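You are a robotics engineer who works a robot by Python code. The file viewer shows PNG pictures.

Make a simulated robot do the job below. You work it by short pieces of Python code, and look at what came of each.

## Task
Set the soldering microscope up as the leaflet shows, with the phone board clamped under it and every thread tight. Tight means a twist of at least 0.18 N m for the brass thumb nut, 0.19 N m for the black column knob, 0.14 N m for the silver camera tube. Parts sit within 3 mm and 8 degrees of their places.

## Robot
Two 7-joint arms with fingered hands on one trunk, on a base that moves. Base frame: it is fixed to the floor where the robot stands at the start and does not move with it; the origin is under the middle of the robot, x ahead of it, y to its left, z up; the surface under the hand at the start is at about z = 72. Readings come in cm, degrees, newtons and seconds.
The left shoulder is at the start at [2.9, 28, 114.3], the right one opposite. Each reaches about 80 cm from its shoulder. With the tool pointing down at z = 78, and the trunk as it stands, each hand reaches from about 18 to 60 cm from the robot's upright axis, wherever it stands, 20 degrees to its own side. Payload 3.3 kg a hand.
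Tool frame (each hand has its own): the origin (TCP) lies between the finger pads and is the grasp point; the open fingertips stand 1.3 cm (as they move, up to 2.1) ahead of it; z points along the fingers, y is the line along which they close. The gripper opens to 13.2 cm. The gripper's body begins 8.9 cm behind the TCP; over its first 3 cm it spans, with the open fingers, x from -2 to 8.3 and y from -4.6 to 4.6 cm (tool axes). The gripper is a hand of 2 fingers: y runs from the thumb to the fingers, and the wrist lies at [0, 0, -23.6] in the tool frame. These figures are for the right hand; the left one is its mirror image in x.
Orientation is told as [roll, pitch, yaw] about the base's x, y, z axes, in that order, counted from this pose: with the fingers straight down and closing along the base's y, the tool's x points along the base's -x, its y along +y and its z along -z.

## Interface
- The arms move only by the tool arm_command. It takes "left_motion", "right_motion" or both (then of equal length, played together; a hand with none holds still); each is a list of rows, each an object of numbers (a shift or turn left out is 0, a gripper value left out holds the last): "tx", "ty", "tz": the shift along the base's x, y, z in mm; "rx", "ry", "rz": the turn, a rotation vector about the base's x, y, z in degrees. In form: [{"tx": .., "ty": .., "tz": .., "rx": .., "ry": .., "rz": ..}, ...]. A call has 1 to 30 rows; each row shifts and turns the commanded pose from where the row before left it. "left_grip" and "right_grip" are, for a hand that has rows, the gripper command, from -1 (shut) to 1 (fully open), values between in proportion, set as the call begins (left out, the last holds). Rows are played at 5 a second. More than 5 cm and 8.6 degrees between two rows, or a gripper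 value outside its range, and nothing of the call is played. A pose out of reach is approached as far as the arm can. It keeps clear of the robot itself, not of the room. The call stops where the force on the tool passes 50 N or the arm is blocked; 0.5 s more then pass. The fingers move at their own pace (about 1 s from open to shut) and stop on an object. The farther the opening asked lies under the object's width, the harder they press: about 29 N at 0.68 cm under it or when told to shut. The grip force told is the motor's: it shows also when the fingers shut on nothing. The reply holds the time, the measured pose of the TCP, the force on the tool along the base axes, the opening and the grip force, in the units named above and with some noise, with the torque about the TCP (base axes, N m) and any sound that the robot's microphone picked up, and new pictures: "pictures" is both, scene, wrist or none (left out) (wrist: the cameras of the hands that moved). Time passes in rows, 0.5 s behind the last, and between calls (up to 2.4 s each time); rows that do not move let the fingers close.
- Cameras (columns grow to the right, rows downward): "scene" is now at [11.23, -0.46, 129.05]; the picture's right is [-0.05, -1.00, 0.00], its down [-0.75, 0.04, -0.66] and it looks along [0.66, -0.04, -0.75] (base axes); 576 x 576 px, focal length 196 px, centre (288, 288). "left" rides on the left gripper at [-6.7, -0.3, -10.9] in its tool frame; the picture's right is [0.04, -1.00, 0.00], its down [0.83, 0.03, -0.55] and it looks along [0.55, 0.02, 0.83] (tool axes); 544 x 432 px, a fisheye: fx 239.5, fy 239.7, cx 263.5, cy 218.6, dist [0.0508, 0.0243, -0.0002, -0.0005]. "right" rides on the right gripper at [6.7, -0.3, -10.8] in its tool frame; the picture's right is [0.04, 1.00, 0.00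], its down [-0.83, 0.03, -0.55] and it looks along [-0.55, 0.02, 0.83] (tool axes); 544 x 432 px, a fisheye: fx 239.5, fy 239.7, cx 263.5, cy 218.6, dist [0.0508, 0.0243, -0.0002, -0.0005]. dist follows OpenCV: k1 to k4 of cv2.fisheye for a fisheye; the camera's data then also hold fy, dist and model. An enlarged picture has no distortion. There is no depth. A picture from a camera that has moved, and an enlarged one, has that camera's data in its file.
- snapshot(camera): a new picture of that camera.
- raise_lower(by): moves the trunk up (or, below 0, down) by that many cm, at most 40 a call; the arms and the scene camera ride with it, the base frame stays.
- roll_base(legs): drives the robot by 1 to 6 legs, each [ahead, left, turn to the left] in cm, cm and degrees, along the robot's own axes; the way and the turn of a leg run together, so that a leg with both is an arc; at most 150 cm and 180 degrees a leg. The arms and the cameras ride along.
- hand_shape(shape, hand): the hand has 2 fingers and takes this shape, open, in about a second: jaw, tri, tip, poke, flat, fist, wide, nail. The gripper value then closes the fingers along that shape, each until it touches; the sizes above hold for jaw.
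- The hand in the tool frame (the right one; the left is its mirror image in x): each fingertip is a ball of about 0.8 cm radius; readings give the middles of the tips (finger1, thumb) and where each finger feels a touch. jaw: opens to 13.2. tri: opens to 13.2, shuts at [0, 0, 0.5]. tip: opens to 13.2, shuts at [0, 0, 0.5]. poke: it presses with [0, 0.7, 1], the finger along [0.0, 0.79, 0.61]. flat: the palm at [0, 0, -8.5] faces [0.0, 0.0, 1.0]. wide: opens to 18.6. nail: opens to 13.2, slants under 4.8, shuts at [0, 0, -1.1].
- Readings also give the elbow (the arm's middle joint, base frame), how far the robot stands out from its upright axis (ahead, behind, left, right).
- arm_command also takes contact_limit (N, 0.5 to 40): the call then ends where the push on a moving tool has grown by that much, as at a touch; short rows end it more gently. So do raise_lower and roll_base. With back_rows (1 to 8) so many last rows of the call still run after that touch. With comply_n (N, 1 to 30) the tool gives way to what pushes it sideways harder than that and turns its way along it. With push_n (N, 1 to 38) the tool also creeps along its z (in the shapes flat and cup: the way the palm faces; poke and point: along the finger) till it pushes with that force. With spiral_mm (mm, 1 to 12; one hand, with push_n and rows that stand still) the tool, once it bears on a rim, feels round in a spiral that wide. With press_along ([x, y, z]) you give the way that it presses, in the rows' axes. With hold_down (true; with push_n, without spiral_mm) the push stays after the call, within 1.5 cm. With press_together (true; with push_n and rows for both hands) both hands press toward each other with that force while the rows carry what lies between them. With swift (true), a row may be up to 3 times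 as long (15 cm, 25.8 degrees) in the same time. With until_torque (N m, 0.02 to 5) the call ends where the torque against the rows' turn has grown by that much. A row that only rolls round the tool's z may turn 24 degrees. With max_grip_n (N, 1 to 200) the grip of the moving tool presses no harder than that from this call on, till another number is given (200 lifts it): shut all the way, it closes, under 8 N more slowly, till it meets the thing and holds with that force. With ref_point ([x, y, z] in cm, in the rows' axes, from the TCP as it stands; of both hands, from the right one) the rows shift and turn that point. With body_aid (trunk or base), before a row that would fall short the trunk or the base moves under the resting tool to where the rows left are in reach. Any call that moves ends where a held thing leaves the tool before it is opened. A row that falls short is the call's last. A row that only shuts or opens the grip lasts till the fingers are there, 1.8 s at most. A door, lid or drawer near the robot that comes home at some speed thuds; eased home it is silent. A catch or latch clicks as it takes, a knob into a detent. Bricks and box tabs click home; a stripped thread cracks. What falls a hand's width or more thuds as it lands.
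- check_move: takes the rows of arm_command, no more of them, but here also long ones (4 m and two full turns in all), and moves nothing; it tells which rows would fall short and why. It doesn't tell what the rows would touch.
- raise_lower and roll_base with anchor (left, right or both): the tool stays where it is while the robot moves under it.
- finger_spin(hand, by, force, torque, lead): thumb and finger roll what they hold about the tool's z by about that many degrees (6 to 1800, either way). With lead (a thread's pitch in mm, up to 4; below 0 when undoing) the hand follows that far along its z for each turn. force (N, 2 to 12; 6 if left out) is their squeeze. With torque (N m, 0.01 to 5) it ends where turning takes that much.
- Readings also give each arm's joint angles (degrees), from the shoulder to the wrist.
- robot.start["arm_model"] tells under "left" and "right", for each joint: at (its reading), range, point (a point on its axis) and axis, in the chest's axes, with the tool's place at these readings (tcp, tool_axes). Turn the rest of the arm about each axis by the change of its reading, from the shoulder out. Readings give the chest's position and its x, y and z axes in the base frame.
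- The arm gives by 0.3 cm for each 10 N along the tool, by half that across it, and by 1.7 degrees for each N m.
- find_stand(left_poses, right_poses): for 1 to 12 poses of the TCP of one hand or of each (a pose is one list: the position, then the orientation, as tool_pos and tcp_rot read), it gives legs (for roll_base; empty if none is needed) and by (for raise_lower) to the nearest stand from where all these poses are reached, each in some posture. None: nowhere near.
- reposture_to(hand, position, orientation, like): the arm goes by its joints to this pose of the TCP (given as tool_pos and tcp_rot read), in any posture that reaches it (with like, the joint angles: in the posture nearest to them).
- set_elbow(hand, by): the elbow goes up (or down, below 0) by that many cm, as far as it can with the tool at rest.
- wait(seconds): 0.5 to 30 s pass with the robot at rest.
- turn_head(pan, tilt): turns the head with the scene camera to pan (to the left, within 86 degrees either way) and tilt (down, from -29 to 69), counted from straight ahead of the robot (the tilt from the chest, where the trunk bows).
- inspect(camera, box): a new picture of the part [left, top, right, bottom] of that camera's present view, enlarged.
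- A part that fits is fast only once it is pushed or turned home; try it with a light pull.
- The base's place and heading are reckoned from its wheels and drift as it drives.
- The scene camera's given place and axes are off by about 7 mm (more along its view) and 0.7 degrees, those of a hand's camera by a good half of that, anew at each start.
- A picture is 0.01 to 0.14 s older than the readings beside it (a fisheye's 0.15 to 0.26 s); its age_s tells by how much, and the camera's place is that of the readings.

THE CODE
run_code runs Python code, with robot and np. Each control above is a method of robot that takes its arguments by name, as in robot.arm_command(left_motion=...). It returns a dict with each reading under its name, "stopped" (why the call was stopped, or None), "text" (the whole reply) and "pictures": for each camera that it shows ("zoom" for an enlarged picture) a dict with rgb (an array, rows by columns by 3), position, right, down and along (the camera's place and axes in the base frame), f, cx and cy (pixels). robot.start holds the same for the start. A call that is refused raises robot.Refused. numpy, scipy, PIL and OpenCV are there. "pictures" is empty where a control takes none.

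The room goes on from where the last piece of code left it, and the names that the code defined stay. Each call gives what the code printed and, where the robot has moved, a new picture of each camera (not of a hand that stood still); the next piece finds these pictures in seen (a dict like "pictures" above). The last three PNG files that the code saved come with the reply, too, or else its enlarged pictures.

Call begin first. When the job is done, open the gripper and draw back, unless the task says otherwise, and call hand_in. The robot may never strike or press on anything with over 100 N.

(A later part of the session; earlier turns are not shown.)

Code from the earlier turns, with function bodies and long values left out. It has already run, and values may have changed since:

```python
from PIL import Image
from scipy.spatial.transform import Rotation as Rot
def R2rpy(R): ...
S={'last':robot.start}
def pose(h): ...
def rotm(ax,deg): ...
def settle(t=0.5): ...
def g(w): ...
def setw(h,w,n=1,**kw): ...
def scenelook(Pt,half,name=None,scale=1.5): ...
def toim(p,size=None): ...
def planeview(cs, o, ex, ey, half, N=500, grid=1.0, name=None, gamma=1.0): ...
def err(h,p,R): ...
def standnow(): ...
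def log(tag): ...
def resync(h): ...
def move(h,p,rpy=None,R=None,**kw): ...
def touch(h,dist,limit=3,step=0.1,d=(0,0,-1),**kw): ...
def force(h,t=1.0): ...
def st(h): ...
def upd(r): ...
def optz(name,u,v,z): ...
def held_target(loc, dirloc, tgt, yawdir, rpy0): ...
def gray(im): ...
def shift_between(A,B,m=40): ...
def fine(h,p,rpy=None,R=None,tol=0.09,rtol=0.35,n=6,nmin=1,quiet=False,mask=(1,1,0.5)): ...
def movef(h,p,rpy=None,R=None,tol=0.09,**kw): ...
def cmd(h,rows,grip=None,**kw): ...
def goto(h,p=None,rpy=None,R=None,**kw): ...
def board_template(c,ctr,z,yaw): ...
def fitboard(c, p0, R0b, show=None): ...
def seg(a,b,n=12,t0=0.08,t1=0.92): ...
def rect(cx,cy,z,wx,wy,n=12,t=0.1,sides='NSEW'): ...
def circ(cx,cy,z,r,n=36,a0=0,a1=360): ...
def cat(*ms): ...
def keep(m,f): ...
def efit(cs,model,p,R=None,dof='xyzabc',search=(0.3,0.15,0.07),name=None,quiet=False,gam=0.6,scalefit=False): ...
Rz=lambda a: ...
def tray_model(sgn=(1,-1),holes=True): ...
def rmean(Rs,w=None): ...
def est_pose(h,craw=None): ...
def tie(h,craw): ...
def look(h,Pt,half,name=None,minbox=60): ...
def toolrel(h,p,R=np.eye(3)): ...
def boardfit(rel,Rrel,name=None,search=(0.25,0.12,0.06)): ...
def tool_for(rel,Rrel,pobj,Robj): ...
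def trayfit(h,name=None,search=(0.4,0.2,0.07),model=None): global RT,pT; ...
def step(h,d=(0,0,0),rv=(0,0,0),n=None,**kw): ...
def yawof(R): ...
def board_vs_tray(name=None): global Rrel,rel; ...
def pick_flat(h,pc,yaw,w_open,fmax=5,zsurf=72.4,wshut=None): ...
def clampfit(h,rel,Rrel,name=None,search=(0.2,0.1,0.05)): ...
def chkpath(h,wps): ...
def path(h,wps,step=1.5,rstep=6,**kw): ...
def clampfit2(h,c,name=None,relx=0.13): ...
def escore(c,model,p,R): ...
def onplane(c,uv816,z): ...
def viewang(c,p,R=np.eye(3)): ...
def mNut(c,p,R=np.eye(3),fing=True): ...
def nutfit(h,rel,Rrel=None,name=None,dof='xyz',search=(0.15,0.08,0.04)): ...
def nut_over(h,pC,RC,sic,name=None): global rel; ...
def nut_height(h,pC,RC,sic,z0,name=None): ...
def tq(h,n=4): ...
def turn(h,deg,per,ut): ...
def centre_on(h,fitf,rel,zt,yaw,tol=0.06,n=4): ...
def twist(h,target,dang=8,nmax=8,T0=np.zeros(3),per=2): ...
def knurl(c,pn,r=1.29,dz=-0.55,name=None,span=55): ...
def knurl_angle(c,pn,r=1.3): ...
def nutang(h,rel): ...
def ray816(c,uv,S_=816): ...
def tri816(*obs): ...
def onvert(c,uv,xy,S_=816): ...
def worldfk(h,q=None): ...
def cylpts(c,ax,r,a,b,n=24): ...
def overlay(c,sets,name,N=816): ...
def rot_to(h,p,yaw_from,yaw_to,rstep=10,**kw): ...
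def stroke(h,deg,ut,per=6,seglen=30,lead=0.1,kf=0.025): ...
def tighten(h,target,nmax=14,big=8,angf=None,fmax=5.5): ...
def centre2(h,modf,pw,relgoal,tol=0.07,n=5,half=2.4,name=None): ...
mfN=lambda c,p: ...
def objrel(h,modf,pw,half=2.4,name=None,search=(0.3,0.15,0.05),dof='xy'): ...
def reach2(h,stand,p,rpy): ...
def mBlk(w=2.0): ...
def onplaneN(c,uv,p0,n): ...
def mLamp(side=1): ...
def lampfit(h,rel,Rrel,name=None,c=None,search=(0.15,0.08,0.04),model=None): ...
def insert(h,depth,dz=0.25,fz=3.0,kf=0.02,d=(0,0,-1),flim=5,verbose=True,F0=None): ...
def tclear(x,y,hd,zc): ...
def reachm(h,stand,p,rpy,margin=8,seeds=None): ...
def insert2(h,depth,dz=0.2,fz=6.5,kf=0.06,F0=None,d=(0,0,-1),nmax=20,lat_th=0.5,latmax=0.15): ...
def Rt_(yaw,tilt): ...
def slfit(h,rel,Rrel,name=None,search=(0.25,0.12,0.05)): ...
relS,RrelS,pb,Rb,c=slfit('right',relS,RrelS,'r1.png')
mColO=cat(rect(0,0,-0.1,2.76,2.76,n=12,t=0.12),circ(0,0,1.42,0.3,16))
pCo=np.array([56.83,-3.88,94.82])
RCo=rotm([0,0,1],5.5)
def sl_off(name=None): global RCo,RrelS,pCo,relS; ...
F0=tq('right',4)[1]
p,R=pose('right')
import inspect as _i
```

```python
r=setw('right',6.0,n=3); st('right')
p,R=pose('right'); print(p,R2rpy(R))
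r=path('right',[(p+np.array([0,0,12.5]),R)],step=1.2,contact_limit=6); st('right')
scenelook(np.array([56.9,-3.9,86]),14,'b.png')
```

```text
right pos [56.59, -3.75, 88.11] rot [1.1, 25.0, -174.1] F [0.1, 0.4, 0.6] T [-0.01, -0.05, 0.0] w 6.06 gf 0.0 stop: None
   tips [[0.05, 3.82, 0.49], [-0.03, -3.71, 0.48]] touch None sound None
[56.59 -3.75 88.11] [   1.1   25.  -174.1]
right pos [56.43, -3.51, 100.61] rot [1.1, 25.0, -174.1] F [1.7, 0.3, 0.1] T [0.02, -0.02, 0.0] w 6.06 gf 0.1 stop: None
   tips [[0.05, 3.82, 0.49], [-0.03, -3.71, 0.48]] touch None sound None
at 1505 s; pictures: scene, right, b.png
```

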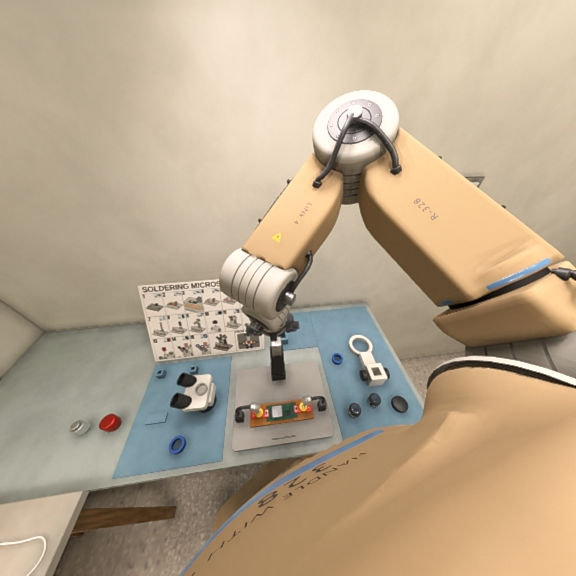

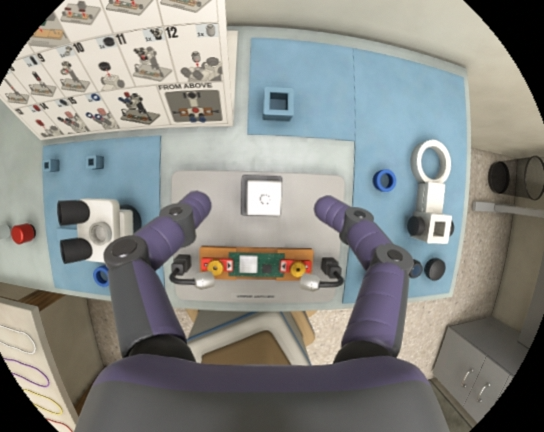

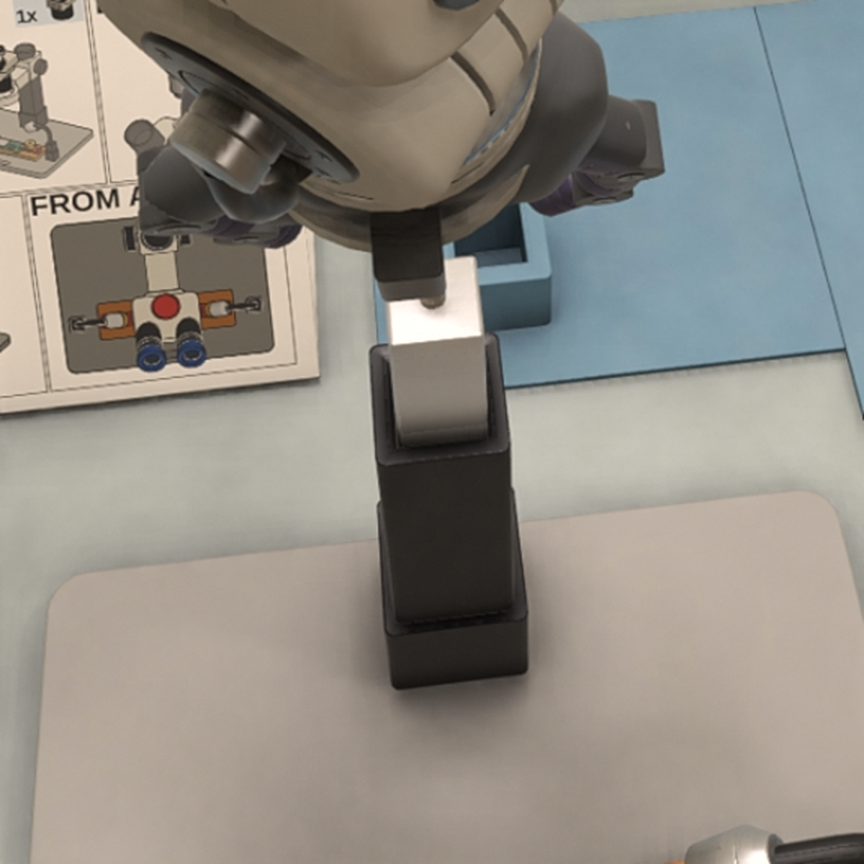

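```python
def zs(cam,box,name):
    r=robot.inspect(camera=cam,box=box); im=r['pictures']['zoom']['rgb']; Image.fromarray(im).save(name); return r
zs('scene',[140,305,205,370],'a.png')
zs('right',[20,0,150,130],'b.png')
zs('right',[110,5,240,135],'c.png')
```

```text
at 1505 s; pictures: a.png, b.png, c.png
```

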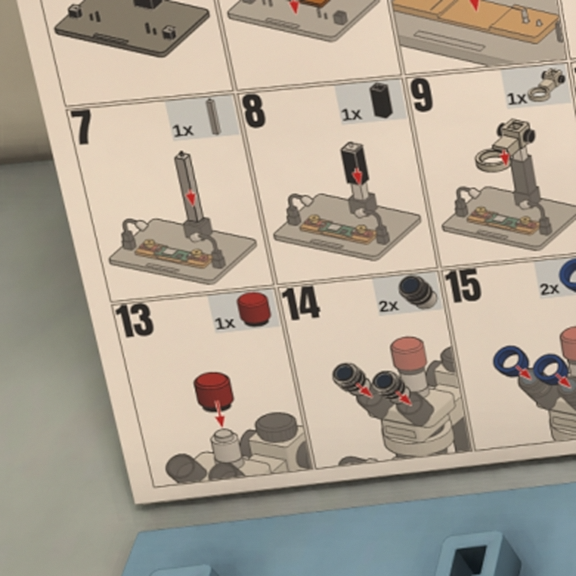

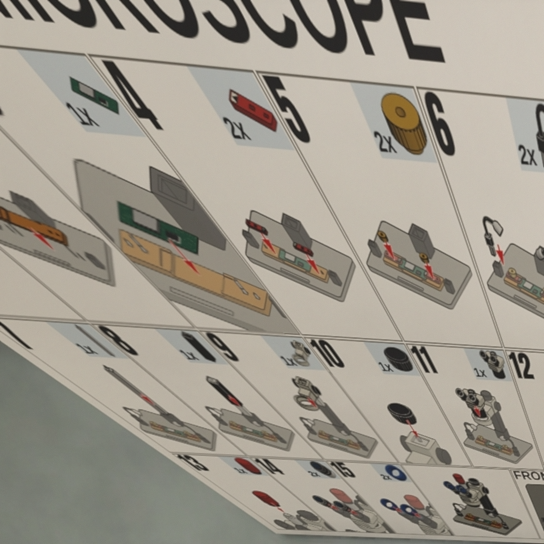

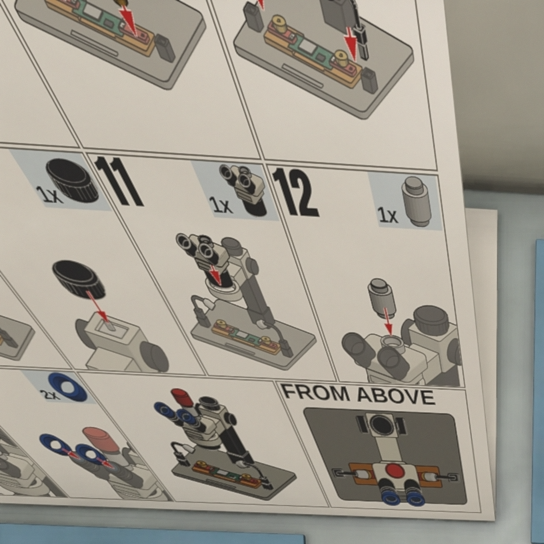

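```python
p,R=pose('right')
wps=[(np.array([56,-8,102]),Rt_(180,10)),(np.array([55,-20,100]),Rt_(120,0)),(np.array([57,-32,95]),Rt_(60,0)),(np.array([59,-37.8,88]),Rt_(3,0))]
print(chkpath('right',wps))
print(S['right_joint angles'] if 'right_joint angles' in S else S.keys())
```

```text
(12, 'every row is in reach\nright fingertips at the last pose, as now bent (base frame): [[58.8, -34.1, 87.6], [59.2, -41.7, 87.6]]')
dict_keys(['last', 'est_left', 'est_right'])
at 1505 s; pictures: scene
```

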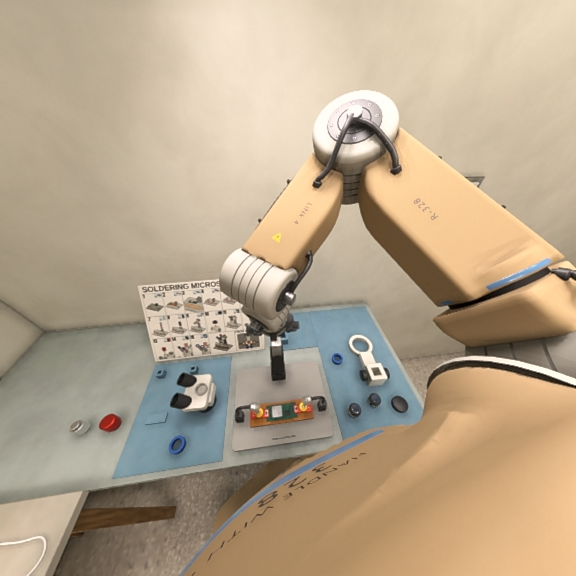

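```python
r=path('right',wps[:3],step=2.0,rstep=8); st('right'); settle(0.6)
ca=look('right',np.array([60,-37.8,75]),11,'a.png')
r=path('right',wps[3:],step=2.0,rstep=8); st('right'); settle(0.6)
cb=look('right',np.array([60,-37.8,75]),11,'b.png')
print(S['last']['right_joint angles'])
```

```text
right pos [57.21, -32.2, 95.17] rot [0.5, 0.3, 60.0] F [-0.2, 0.0, 0.5] T [-0.02, -0.03, -0.01] w 6.06 gf 0.0 stop: None
   tips [[0.05, 3.82, 0.49], [-0.03, -3.71, 0.48]] touch None sound None
right pos [58.8, -37.86, 87.94] rot [-0.2, 0.2, 3.0] F [-0.2, -0.3, 0.5] T [0.02, -0.02, 0.01] w 6.06 gf 0.1 stop: None
   tips [[0.05, 3.82, 0.49], [-0.03, -3.71, 0.48]] touch None sound None
[112.5, 92.9, -138.3, 117.8, -66.9, -12.9, 53.5]
at 1513 s; pictures: scene, right, a.png, b.png
```

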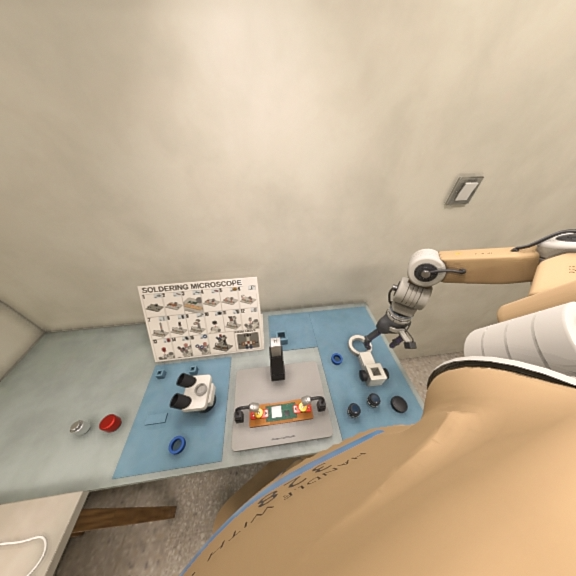

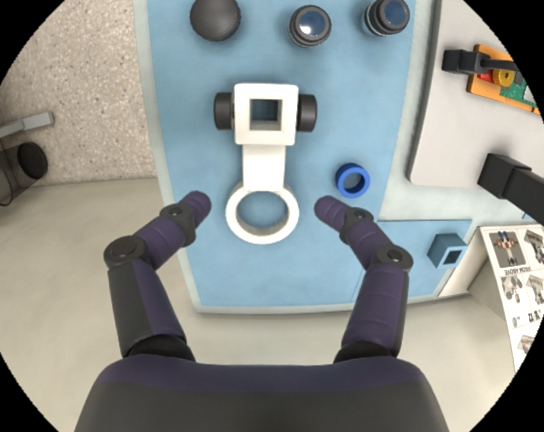

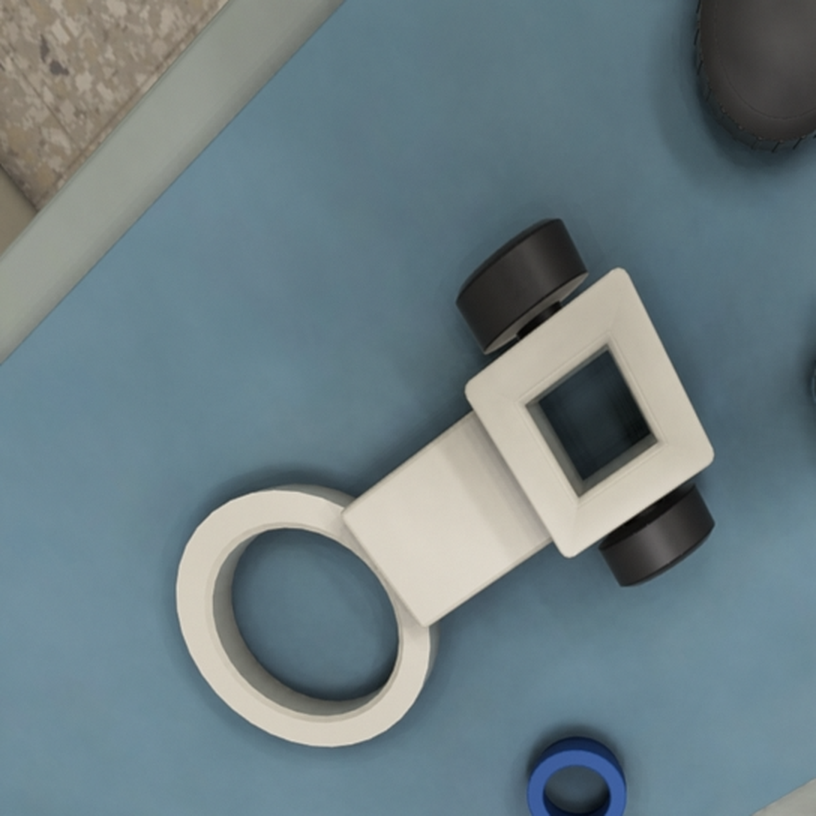

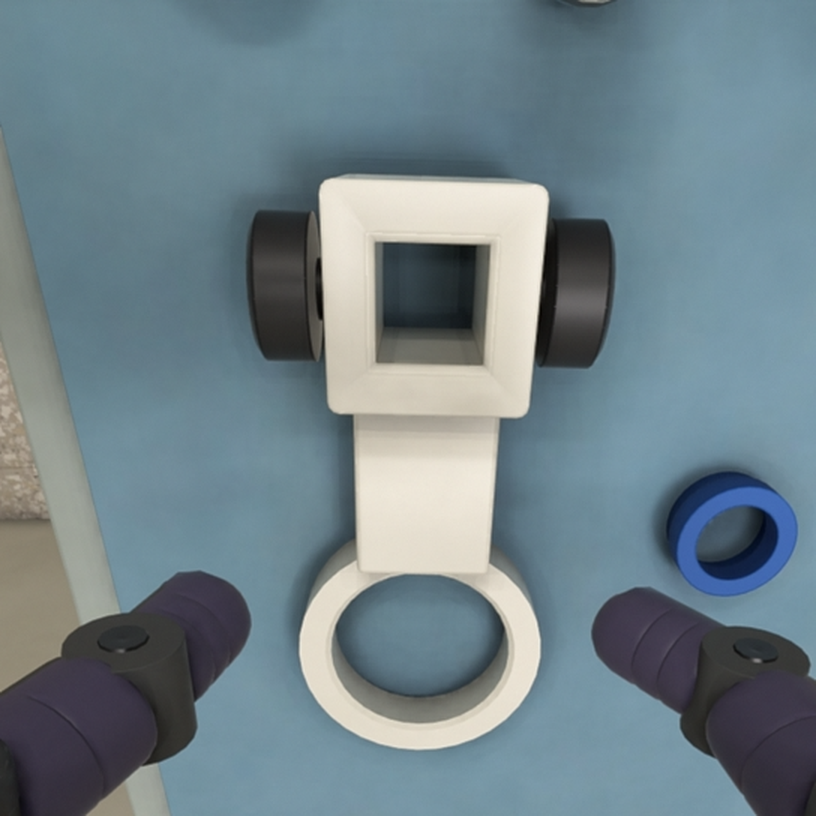

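```python
prs={'neck-y':((343,510),(358,572)),'neck+y':((427,627),(489,573)),
'blk f-y':((465,388),(328,414)),'blk b-y':((622,265),(319,179)),'blk b+y':((716,457),(549,184)),'blk f+y':((568,560),(528,418)),
'bore f-y':((527,404),(376,364)),'bore b-y':((608,346),(374,241)),'bore b+y':((658,443),(490,245)),'bore f+y':((580,497),(485,366))}
for k,(a,b) in prs.items(): print(k,tri816((ca,a),(cb,b)))
for uv in [(300,645),(541,645),(420,750),(332,640),(510,640),(420,722)]: print(uv,onplane(cb,uv,74.55))
import dis
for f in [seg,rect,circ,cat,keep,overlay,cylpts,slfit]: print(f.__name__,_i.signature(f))
print(type(mColO), [np.shape(x) for x in mColO] if isinstance(mColO,(tuple,list)) else mColO.shape)
```

```text
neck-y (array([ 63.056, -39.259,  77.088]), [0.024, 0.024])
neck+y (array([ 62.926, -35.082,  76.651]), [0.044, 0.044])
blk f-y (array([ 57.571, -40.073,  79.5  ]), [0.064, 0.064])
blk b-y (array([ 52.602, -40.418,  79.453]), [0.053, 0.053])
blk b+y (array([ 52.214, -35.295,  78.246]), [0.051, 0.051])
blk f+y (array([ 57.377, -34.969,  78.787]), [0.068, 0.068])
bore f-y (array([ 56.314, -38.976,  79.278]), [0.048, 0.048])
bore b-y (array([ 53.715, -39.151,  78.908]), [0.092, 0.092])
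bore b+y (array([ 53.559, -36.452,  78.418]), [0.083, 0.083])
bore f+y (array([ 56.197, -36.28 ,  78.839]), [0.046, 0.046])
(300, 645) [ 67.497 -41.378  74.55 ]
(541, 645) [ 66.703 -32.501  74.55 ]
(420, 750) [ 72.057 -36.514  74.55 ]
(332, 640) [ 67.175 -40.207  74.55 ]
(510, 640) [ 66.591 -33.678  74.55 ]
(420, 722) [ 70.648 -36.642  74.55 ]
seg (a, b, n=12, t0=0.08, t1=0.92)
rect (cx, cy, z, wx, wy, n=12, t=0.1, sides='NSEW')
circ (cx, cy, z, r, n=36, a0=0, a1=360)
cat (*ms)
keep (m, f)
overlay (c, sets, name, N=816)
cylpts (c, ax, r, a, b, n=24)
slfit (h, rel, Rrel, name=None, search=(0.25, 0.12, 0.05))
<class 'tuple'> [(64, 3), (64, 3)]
at 1513 s; pictures: none, as the robot has not moved
```

```python
cs_=scenelook(np.array([60,-37.8,75]),9,'c.png')
setw('right',7.0)
r=move('right',np.array([59.3,-37.6,82.0]),[0,0,3]); settle(0.6); st('right')
cc=look('right',np.array([59,-37.8,76]),8,'a.png')
print(cs_.keys() if hasattr(cs_,'keys') else type(cs_))
```

```text
right pos [59.28, -37.58, 82.12] rot [-0.2, -0.2, 3.0] F [-0.7, 0.0, 0.4] T [0.04, 0.0, 0.0] w 6.89 gf 0.1 stop: None
   tips [[0.03, 4.32, 0.51], [-0.02, -4.32, 0.35]] touch None sound None
dict_keys(['position', 'right', 'down', 'along', 'f', 'cx', 'cy', 'age_s', 'rgb'])
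at 1515 s; pictures: scene, right, c.png, a.png
```

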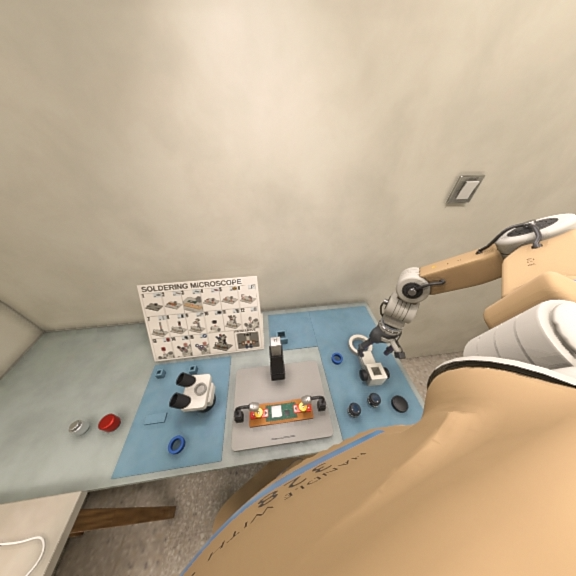

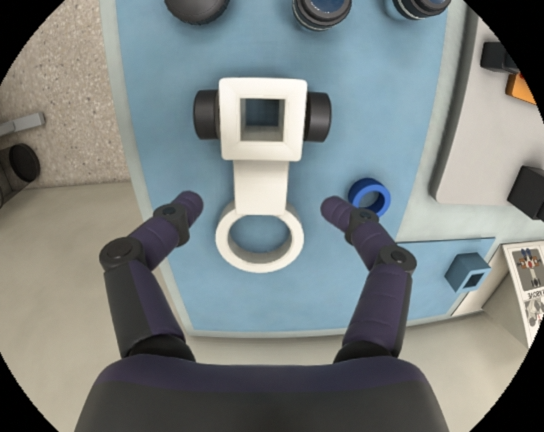

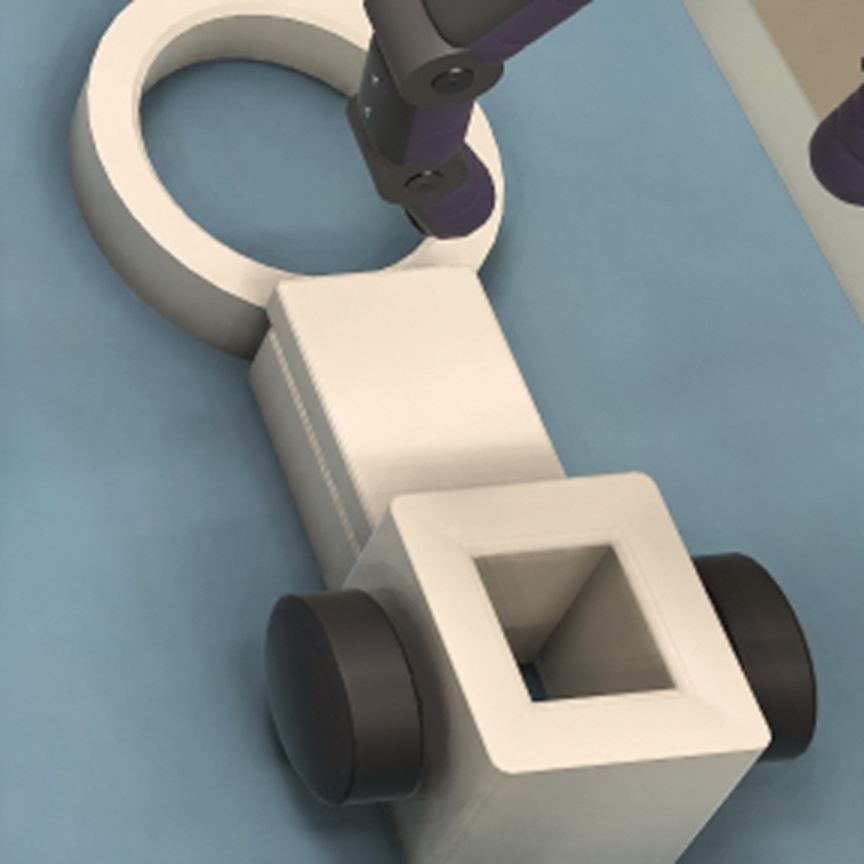

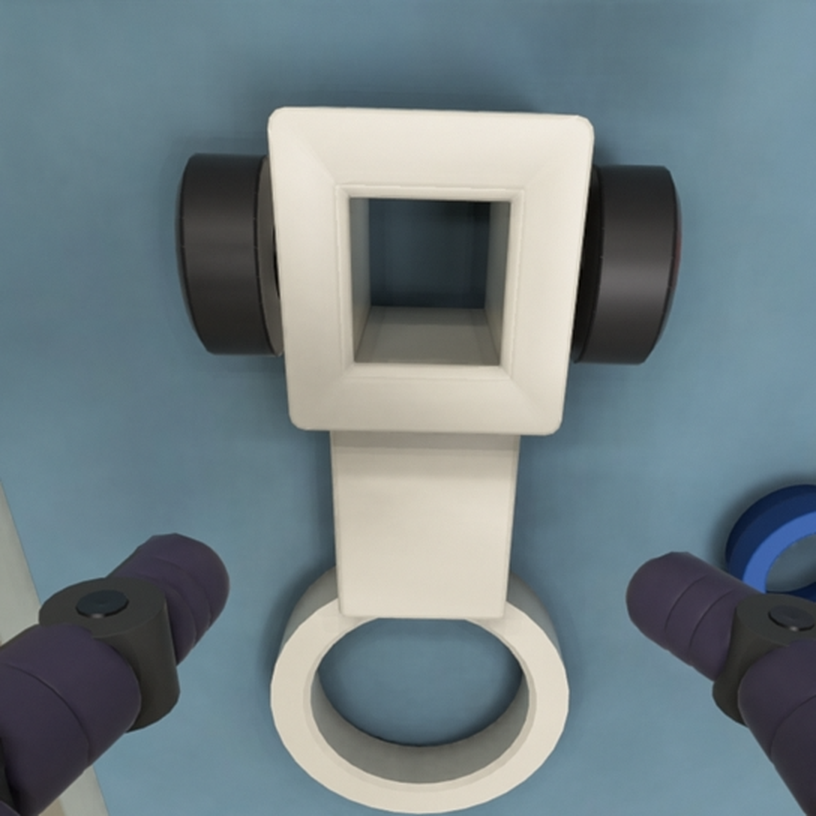

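```python
b1=onplane(cc,(370,307),72.4); b2=onplane(cc,(485,308),72.4); print(b1,b2,np.linalg.norm(b1-b2))
for z in [77.5,77.9,78.2,78.5]:
    t1=onplane(cc,(354,363),z); t2=onplane(cc,(501,365),z); t3=onplane(cc,(349,197),z); t4=onplane(cc,(511,201),z)
    o=[onplane(cc,uv,z) for uv in [(278,260),(579,265),(430,110),(425,433)]]
    print(z,t1,t2,np.linalg.norm(t1-t2),np.linalg.norm(t1-t3),(t1+t2+t3+t4)/4,np.linalg.norm(o[0]-o[1]),np.linalg.norm(o[2]-o[3]))
for k,(a,b) in {'neck-y':((358,572),(340,616)),'neck+y':((489,573),(504,617))}.items(): print(k,tri816((cb,a),(cc,b)))
for z in [76,76.5,77]:
    n1=onplane(cc,(339,616),z); n2=onplane(cc,(505,617),z); print(z,n1,n2,np.linalg.norm(n1-n2), onplane(cb,(358,572),z),onplane(cb,(489,573),z))
```

```text
[ 56.6   -39.127  72.4  ] [ 56.362 -36.278  72.4  ] 2.858892445274462
77.5 [ 56.627 -39.13   77.5  ] [ 56.405 -36.265  77.5  ] 2.873793548408775 2.8609291203842004 [ 55.095 -37.802  77.5  ] 5.509702316097069 5.551761173998332
77.9 [ 56.52  -39.103  77.9  ] [ 56.302 -36.31   77.9  ] 2.8016961985834725 2.7891545116159557 [ 55.026 -37.808  77.9  ] 5.371475638144889 5.412479329020318
78.2 [ 56.439 -39.083  78.2  ] [ 56.226 -36.344  78.2  ] 2.747623186214491 2.7353235550397765 [ 54.974 -37.813  78.2  ] 5.267805629680759 5.308017945286806
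78.5 [ 56.358 -39.063  78.5  ] [ 56.149 -36.378  78.5  ] 2.693550173845516 2.6814925984635893 [ 54.922 -37.818  78.5  ] 5.164135621216628 5.203556561553294
neck-y (array([ 64.078, -39.39 ,  75.022]), [0.024, 0.024])
neck+y (array([ 63.811, -34.903,  74.844]), [0.037, 0.037])
76 [ 63.451 -39.368  76.   ] [ 63.101 -35.108  76.   ] 4.273566694177099 [ 63.597 -39.327  76.   ] [ 63.247 -35.033  76.   ]
76.5 [ 63.132 -39.33   76.5  ] [ 62.792 -35.193  76.5  ] 4.15107254266266 [ 63.348 -39.307  76.5  ] [ 63.005 -35.104  76.5  ]
77 [ 62.814 -39.293  77.   ] [ 62.484 -35.278  77.   ] 4.028578391148235 [ 63.099 -39.287  77.   ] [ 62.763 -35.176  77.   ]
at 1515 s; pictures: none, as the robot has not moved
```

```python
mFA=cat(rect(0,0,0,5.5,5.5,n=12,t=0.15),rect(0,0,0,2.86,2.86,n=10,t=0.1))
pF,RF,*_=efit([cc],mFA,np.array([55.08,-37.8,77.6]),Rz(4.5),dof='xyc',name='a.png')
print(pF,yawof(RF))
yF=yawof(RF)
tg=pF+RF@np.array([4.4,0,0]); 
r=move('right',np.array([tg[0],tg[1],78.5]),[0,0,yF]); 
r=path('right',[(np.array([tg[0],tg[1],74.5]),[0,0,yF])],step=0.8,contact_limit=5); settle(0.5); st('right')
cd=look('right',np.array([58,-37.8,75.5]),6,'b.png')
scenelook(np.array([59,-37.8,75]),7,'c.png')
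```

```text
fit [ 55.09  -37.815  77.6  ] rpy [0.  0.  3.9] sc 1.000 inl 87/88 med 0.005
[ 55.09  -37.815  77.6  ] 3.904371816083506
right pos [59.5, -37.51, 74.49] rot [0.1, 0.0, 3.7] F [0.4, -0.1, 0.7] T [-0.01, 0.05, 0.0] w 6.89 gf 0.0 stop: None
   tips [[0.03, 4.32, 0.51], [-0.02, -4.32, 0.35]] touch None sound None
at 1518 s; pictures: scene, right, a.png, b.png, c.png
```

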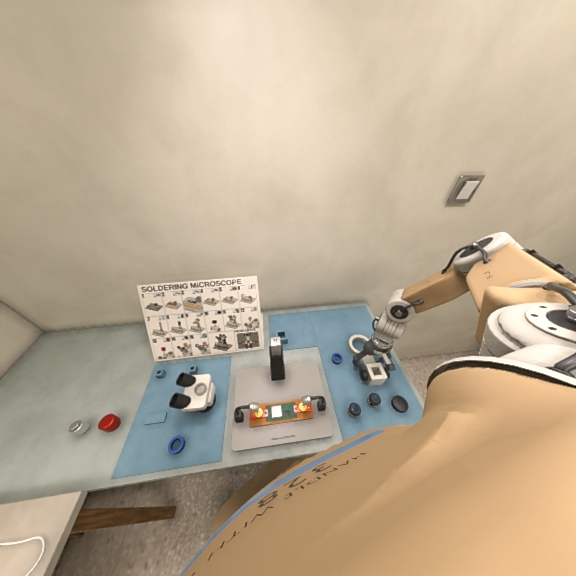

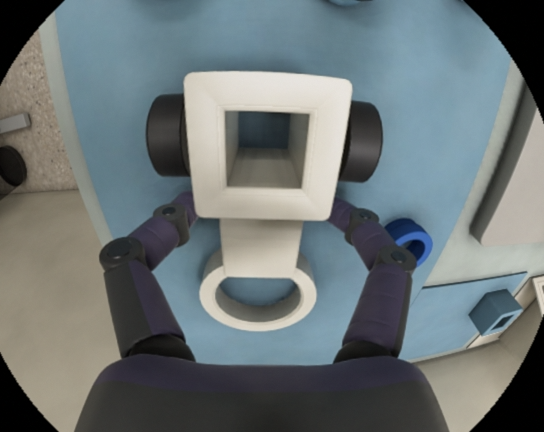

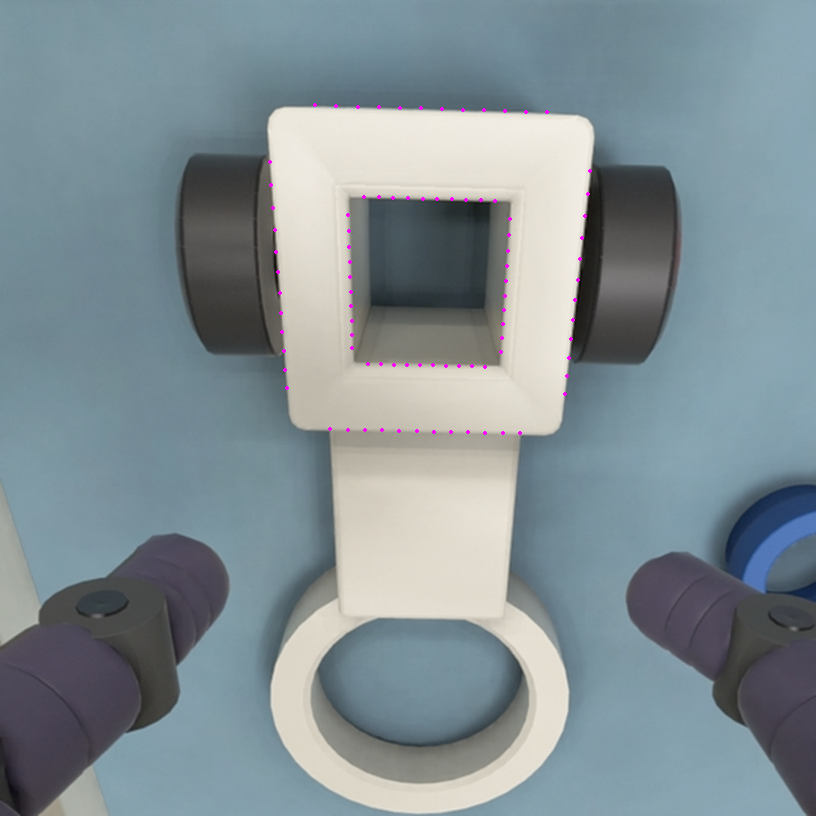

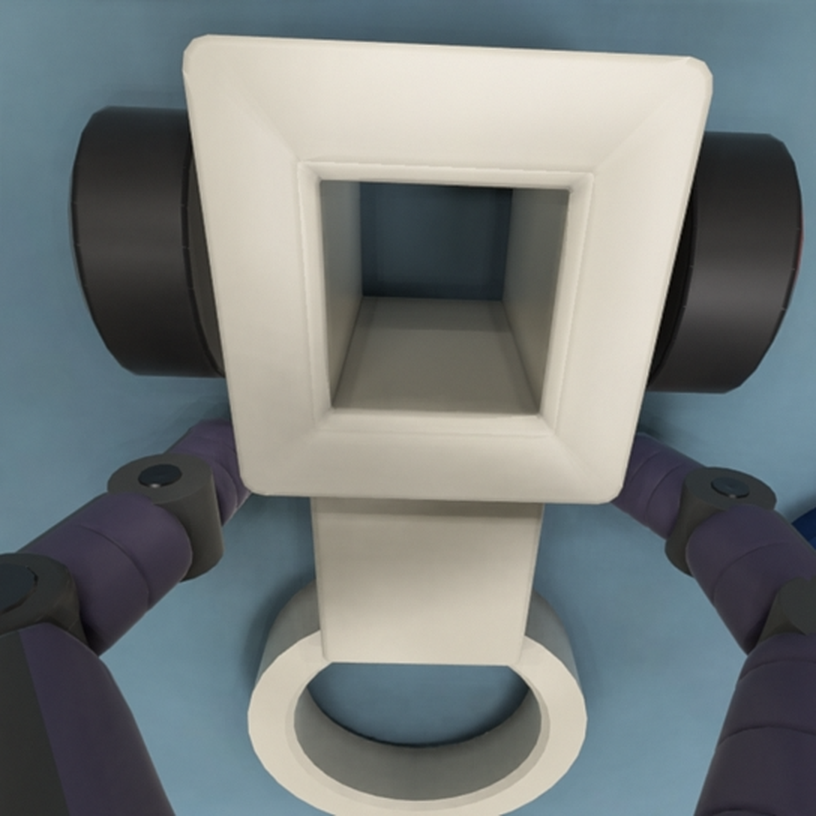

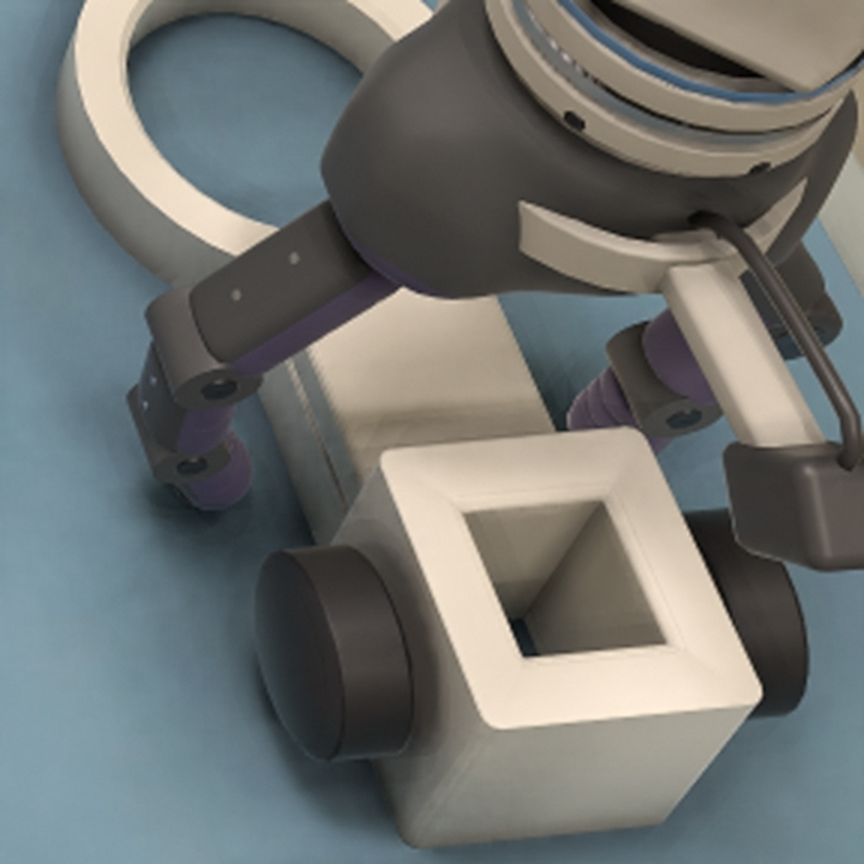

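```python
pF2,RF2,*_=efit([cd],mFA,pF,RF,dof='xyzc')
_=efit([cb,cc,cd],mFA,pF,RF,dof='xyzcs')
print(toolrel('right',pF2,RF2))
T0,F0=tq('right',6); print(T0,F0)
r=setw('right',4.9,n=2)
r=cmd('right',[{}]*4,grip=-1,max_grip_n=28); st('right')
ce=look('right',np.array([57,-37.8,76]),5.5,'a.png')
pF3,RF3,*_=efit([ce],mFA,pF2,RF2,dof='xyzc')
relF0,RrelF0=toolrel('right',pF3,RF3); print(relF0,RrelF0)
p,R=pose('right')
r=path('right',[(p+np.array([0,0,1.5]),R)],step=0.4); settle(0.8); st('right')
T1,F1=tq('right',8); print(T1-T0,F1-F0)
ce2=look('right',np.array([57,-37.8,77.5]),5.5)
pF4,RF4,*_=efit([ce2],mFA,pF3+np.array([0,0,1.5]),RF3,dof='xyzabc',name='b.png')
print(toolrel('right',pF4,RF4))
scenelook(np.array([60,-37.8,76]),10,'c.png')
```

```text
fit [ 55.126 -37.779  77.765] rpy [0.   0.   3.92] sc 1.000 inl 64/88 med 0.009
fit [ 55.065 -37.791  77.887] rpy [0.   0.   3.91] sc 0.987 inl 165/264 med 0.019
(array([ 4.385,  0.037, -3.282]), array([[-1.   ,  0.002, -0.001],
       [ 0.002,  1.   ,  0.001],
       [ 0.001,  0.001, -1.   ]]))
[0.002 0.007 0.002] [ 0.267 -0.05   0.067]
right pos [59.53, -37.39, 74.44] rot [0.2, 0.0, 3.8] F [-0.2, 0.7, 0.5] T [0.07, -0.01, 0.01] w 3.8 gf 27.9 stop: None
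   tips [[0.11, 2.62, 0.48], [-0.03, -2.69, 0.41]] touch [[0.06, 2.2, 0.47], [0.05, -2.22, 0.44]] sound None
fit [ 55.12  -37.685  77.818] rpy [0.   0.   3.93] sc 1.000 inl 64/88 med 0.009
[ 4.386  0.092 -3.354] [[-1.     0.002 -0.001]
 [ 0.002  1.     0.002]
 [ 0.001  0.002 -1.   ]]
right pos [59.47, -37.29, 75.92] rot [0.1, -0.1, 3.7] F [0.1, 0.9, -6.7] T [-0.01, -0.07, 0.02] w 3.8 gf 28.5 stop: None
   tips [[0.11, 2.62, 0.48], [-0.03, -2.69, 0.41]] touch [[-0.09, 2.2, 0.53], [-0.06, -2.17, 0.37]] sound None
[ 0.007 -0.042 -0.   ] [-0.517 -0.138 -6.104]
fit [ 54.996 -37.49   78.958] rpy [-1.34  0.28  3.24] sc 1.000 inl 46/88 med 0.006
(array([ 4.484,  0.126, -3.048]), array([[-1.   , -0.009, -0.006],
       [-0.009,  1.   ,  0.026],
       [ 0.006,  0.026, -1.   ]]))
at 1532 s; pictures: scene, right, a.png, b.png, c.png
```

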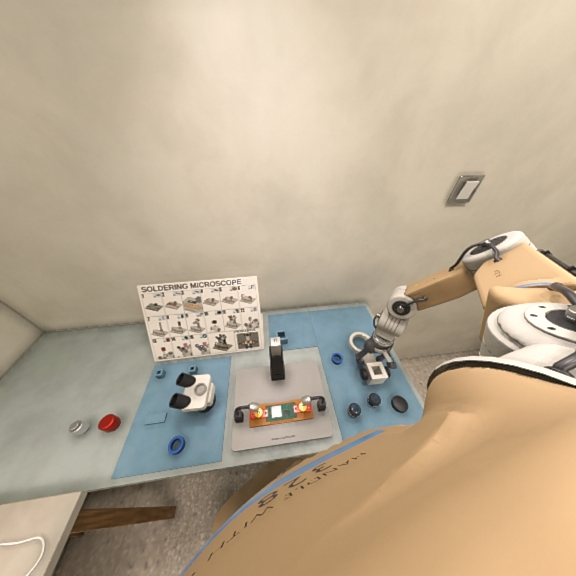

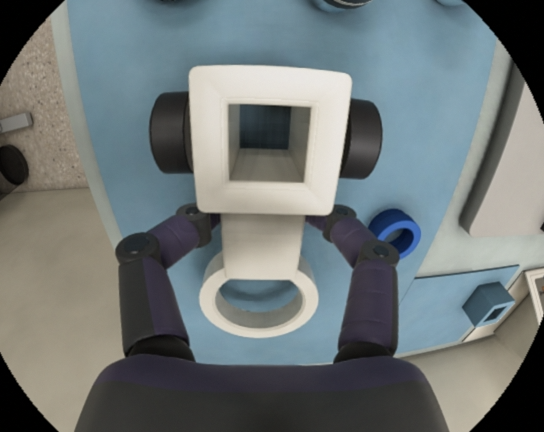

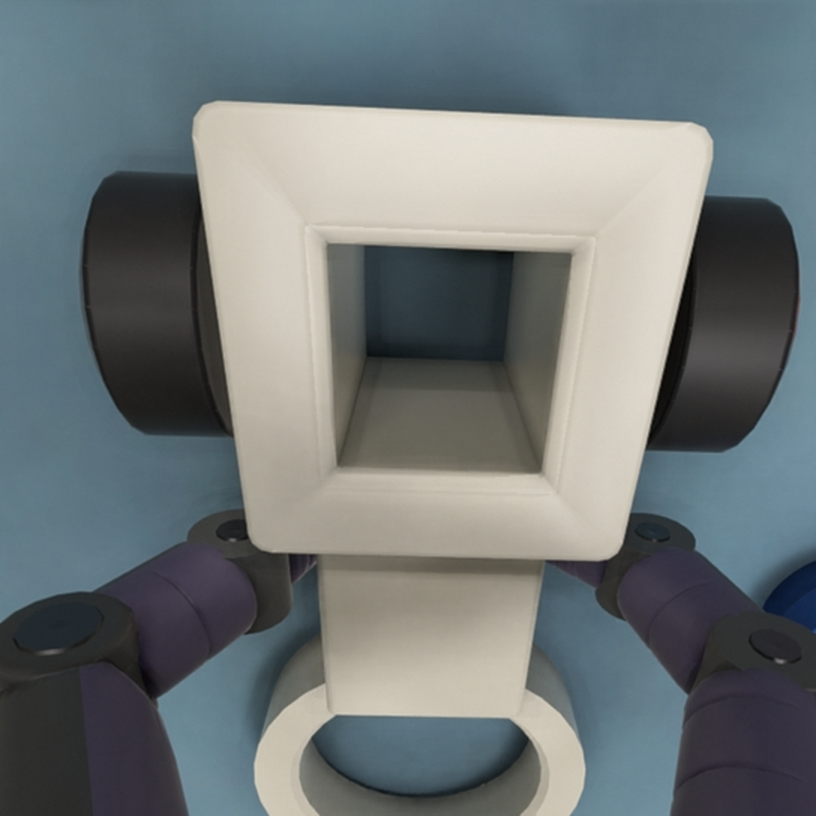

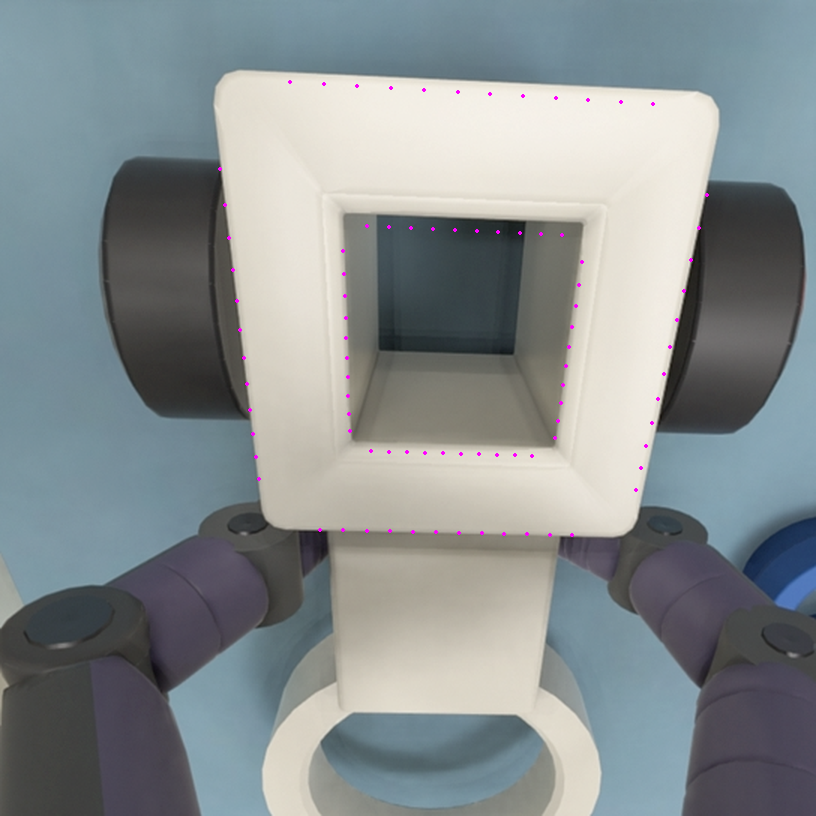

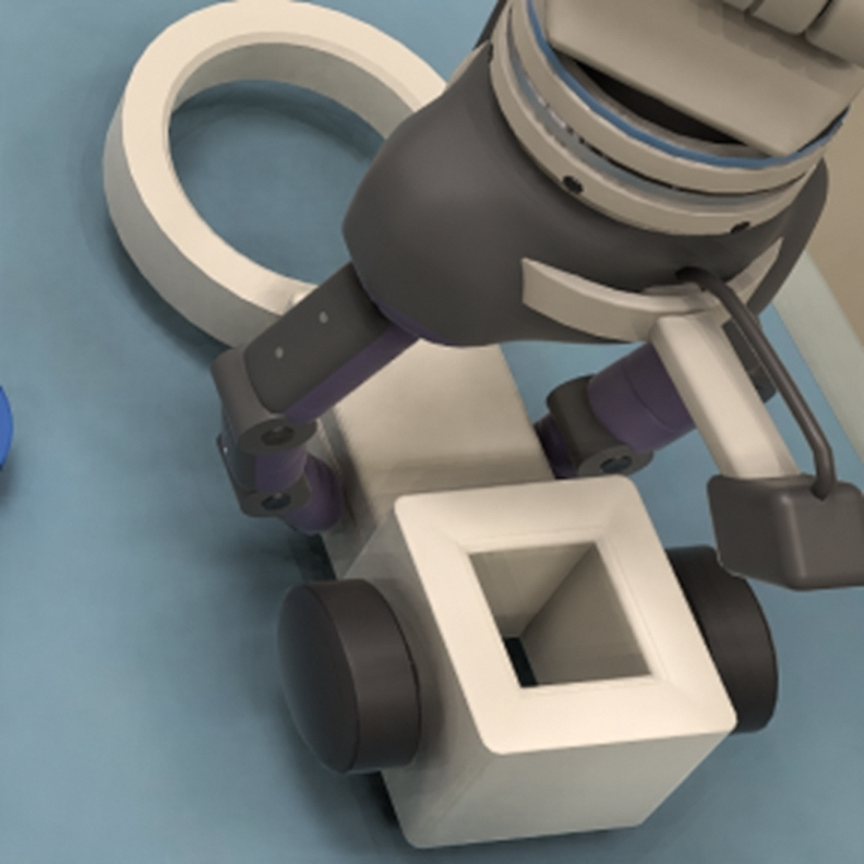

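```python
mFA2=cat(rect(0,0,0,5.44,5.44,n=12,t=0.15),rect(0,0,-0.1,2.86,2.86,n=10,t=0.1),
         seg([1.43,-1.43,-5.3],[1.43,1.43,-5.3],n=10), seg([0,1.43,-5.3],[1.43,1.43,-5.3],n=5),seg([0,-1.43,-5.3],[1.43,-1.43,-5.3],n=5))
pq,Rq,*_=efit([ce],mFA2,pF3,RF3,dof='xyzabc',name='a.png')
print(toolrel('right',pq+np.array([0,0,0]),Rq)[1])
pq2,Rq2,*_=efit([ce2],mFA2,pF3+np.array([-0.25,0.1,1.2]),rotm([0,-4,0])@RF3 if False else Rot.from_rotvec(np.radians([0,-4,0])).as_matrix()@RF3,dof='xyzabc',name='b.png')
T1,F1=tq('right',12); print(T1-T0,F1-F0)
p,R=pose('right')
r=path('right',[(np.array([p[0],p[1],74.42]),R)],step=0.3); settle(0.5); st('right')
```

```text
fit [ 55.093 -37.69   77.915] rpy [-0.07  0.47  3.94] sc 1.000 inl 94/108 med 0.005
[[-1.     0.004 -0.01 ]
 [ 0.004  1.     0.004]
 [ 0.01   0.004 -1.   ]]
fit [ 54.857 -37.506  79.083] rpy [-0.24 -2.52  3.88] sc 1.000 inl 96/108 med 0.005
[-0.003 -0.047 -0.007] [-0.15  -0.133 -6.017]
right pos [59.38, -37.22, 74.35] rot [0.2, 0.0, 3.8] F [-0.5, -0.2, -5.6] T [0.02, 0.03, 0.03] w 3.78 gf 28.2 stop: None
   tips [[0.11, 2.62, 0.48], [-0.03, -2.69, 0.41]] touch [[-0.05, 2.11, 0.5], [-0.06, -2.23, 0.47]] sound None
at 1540 s; pictures: scene, right, a.png, b.png
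```

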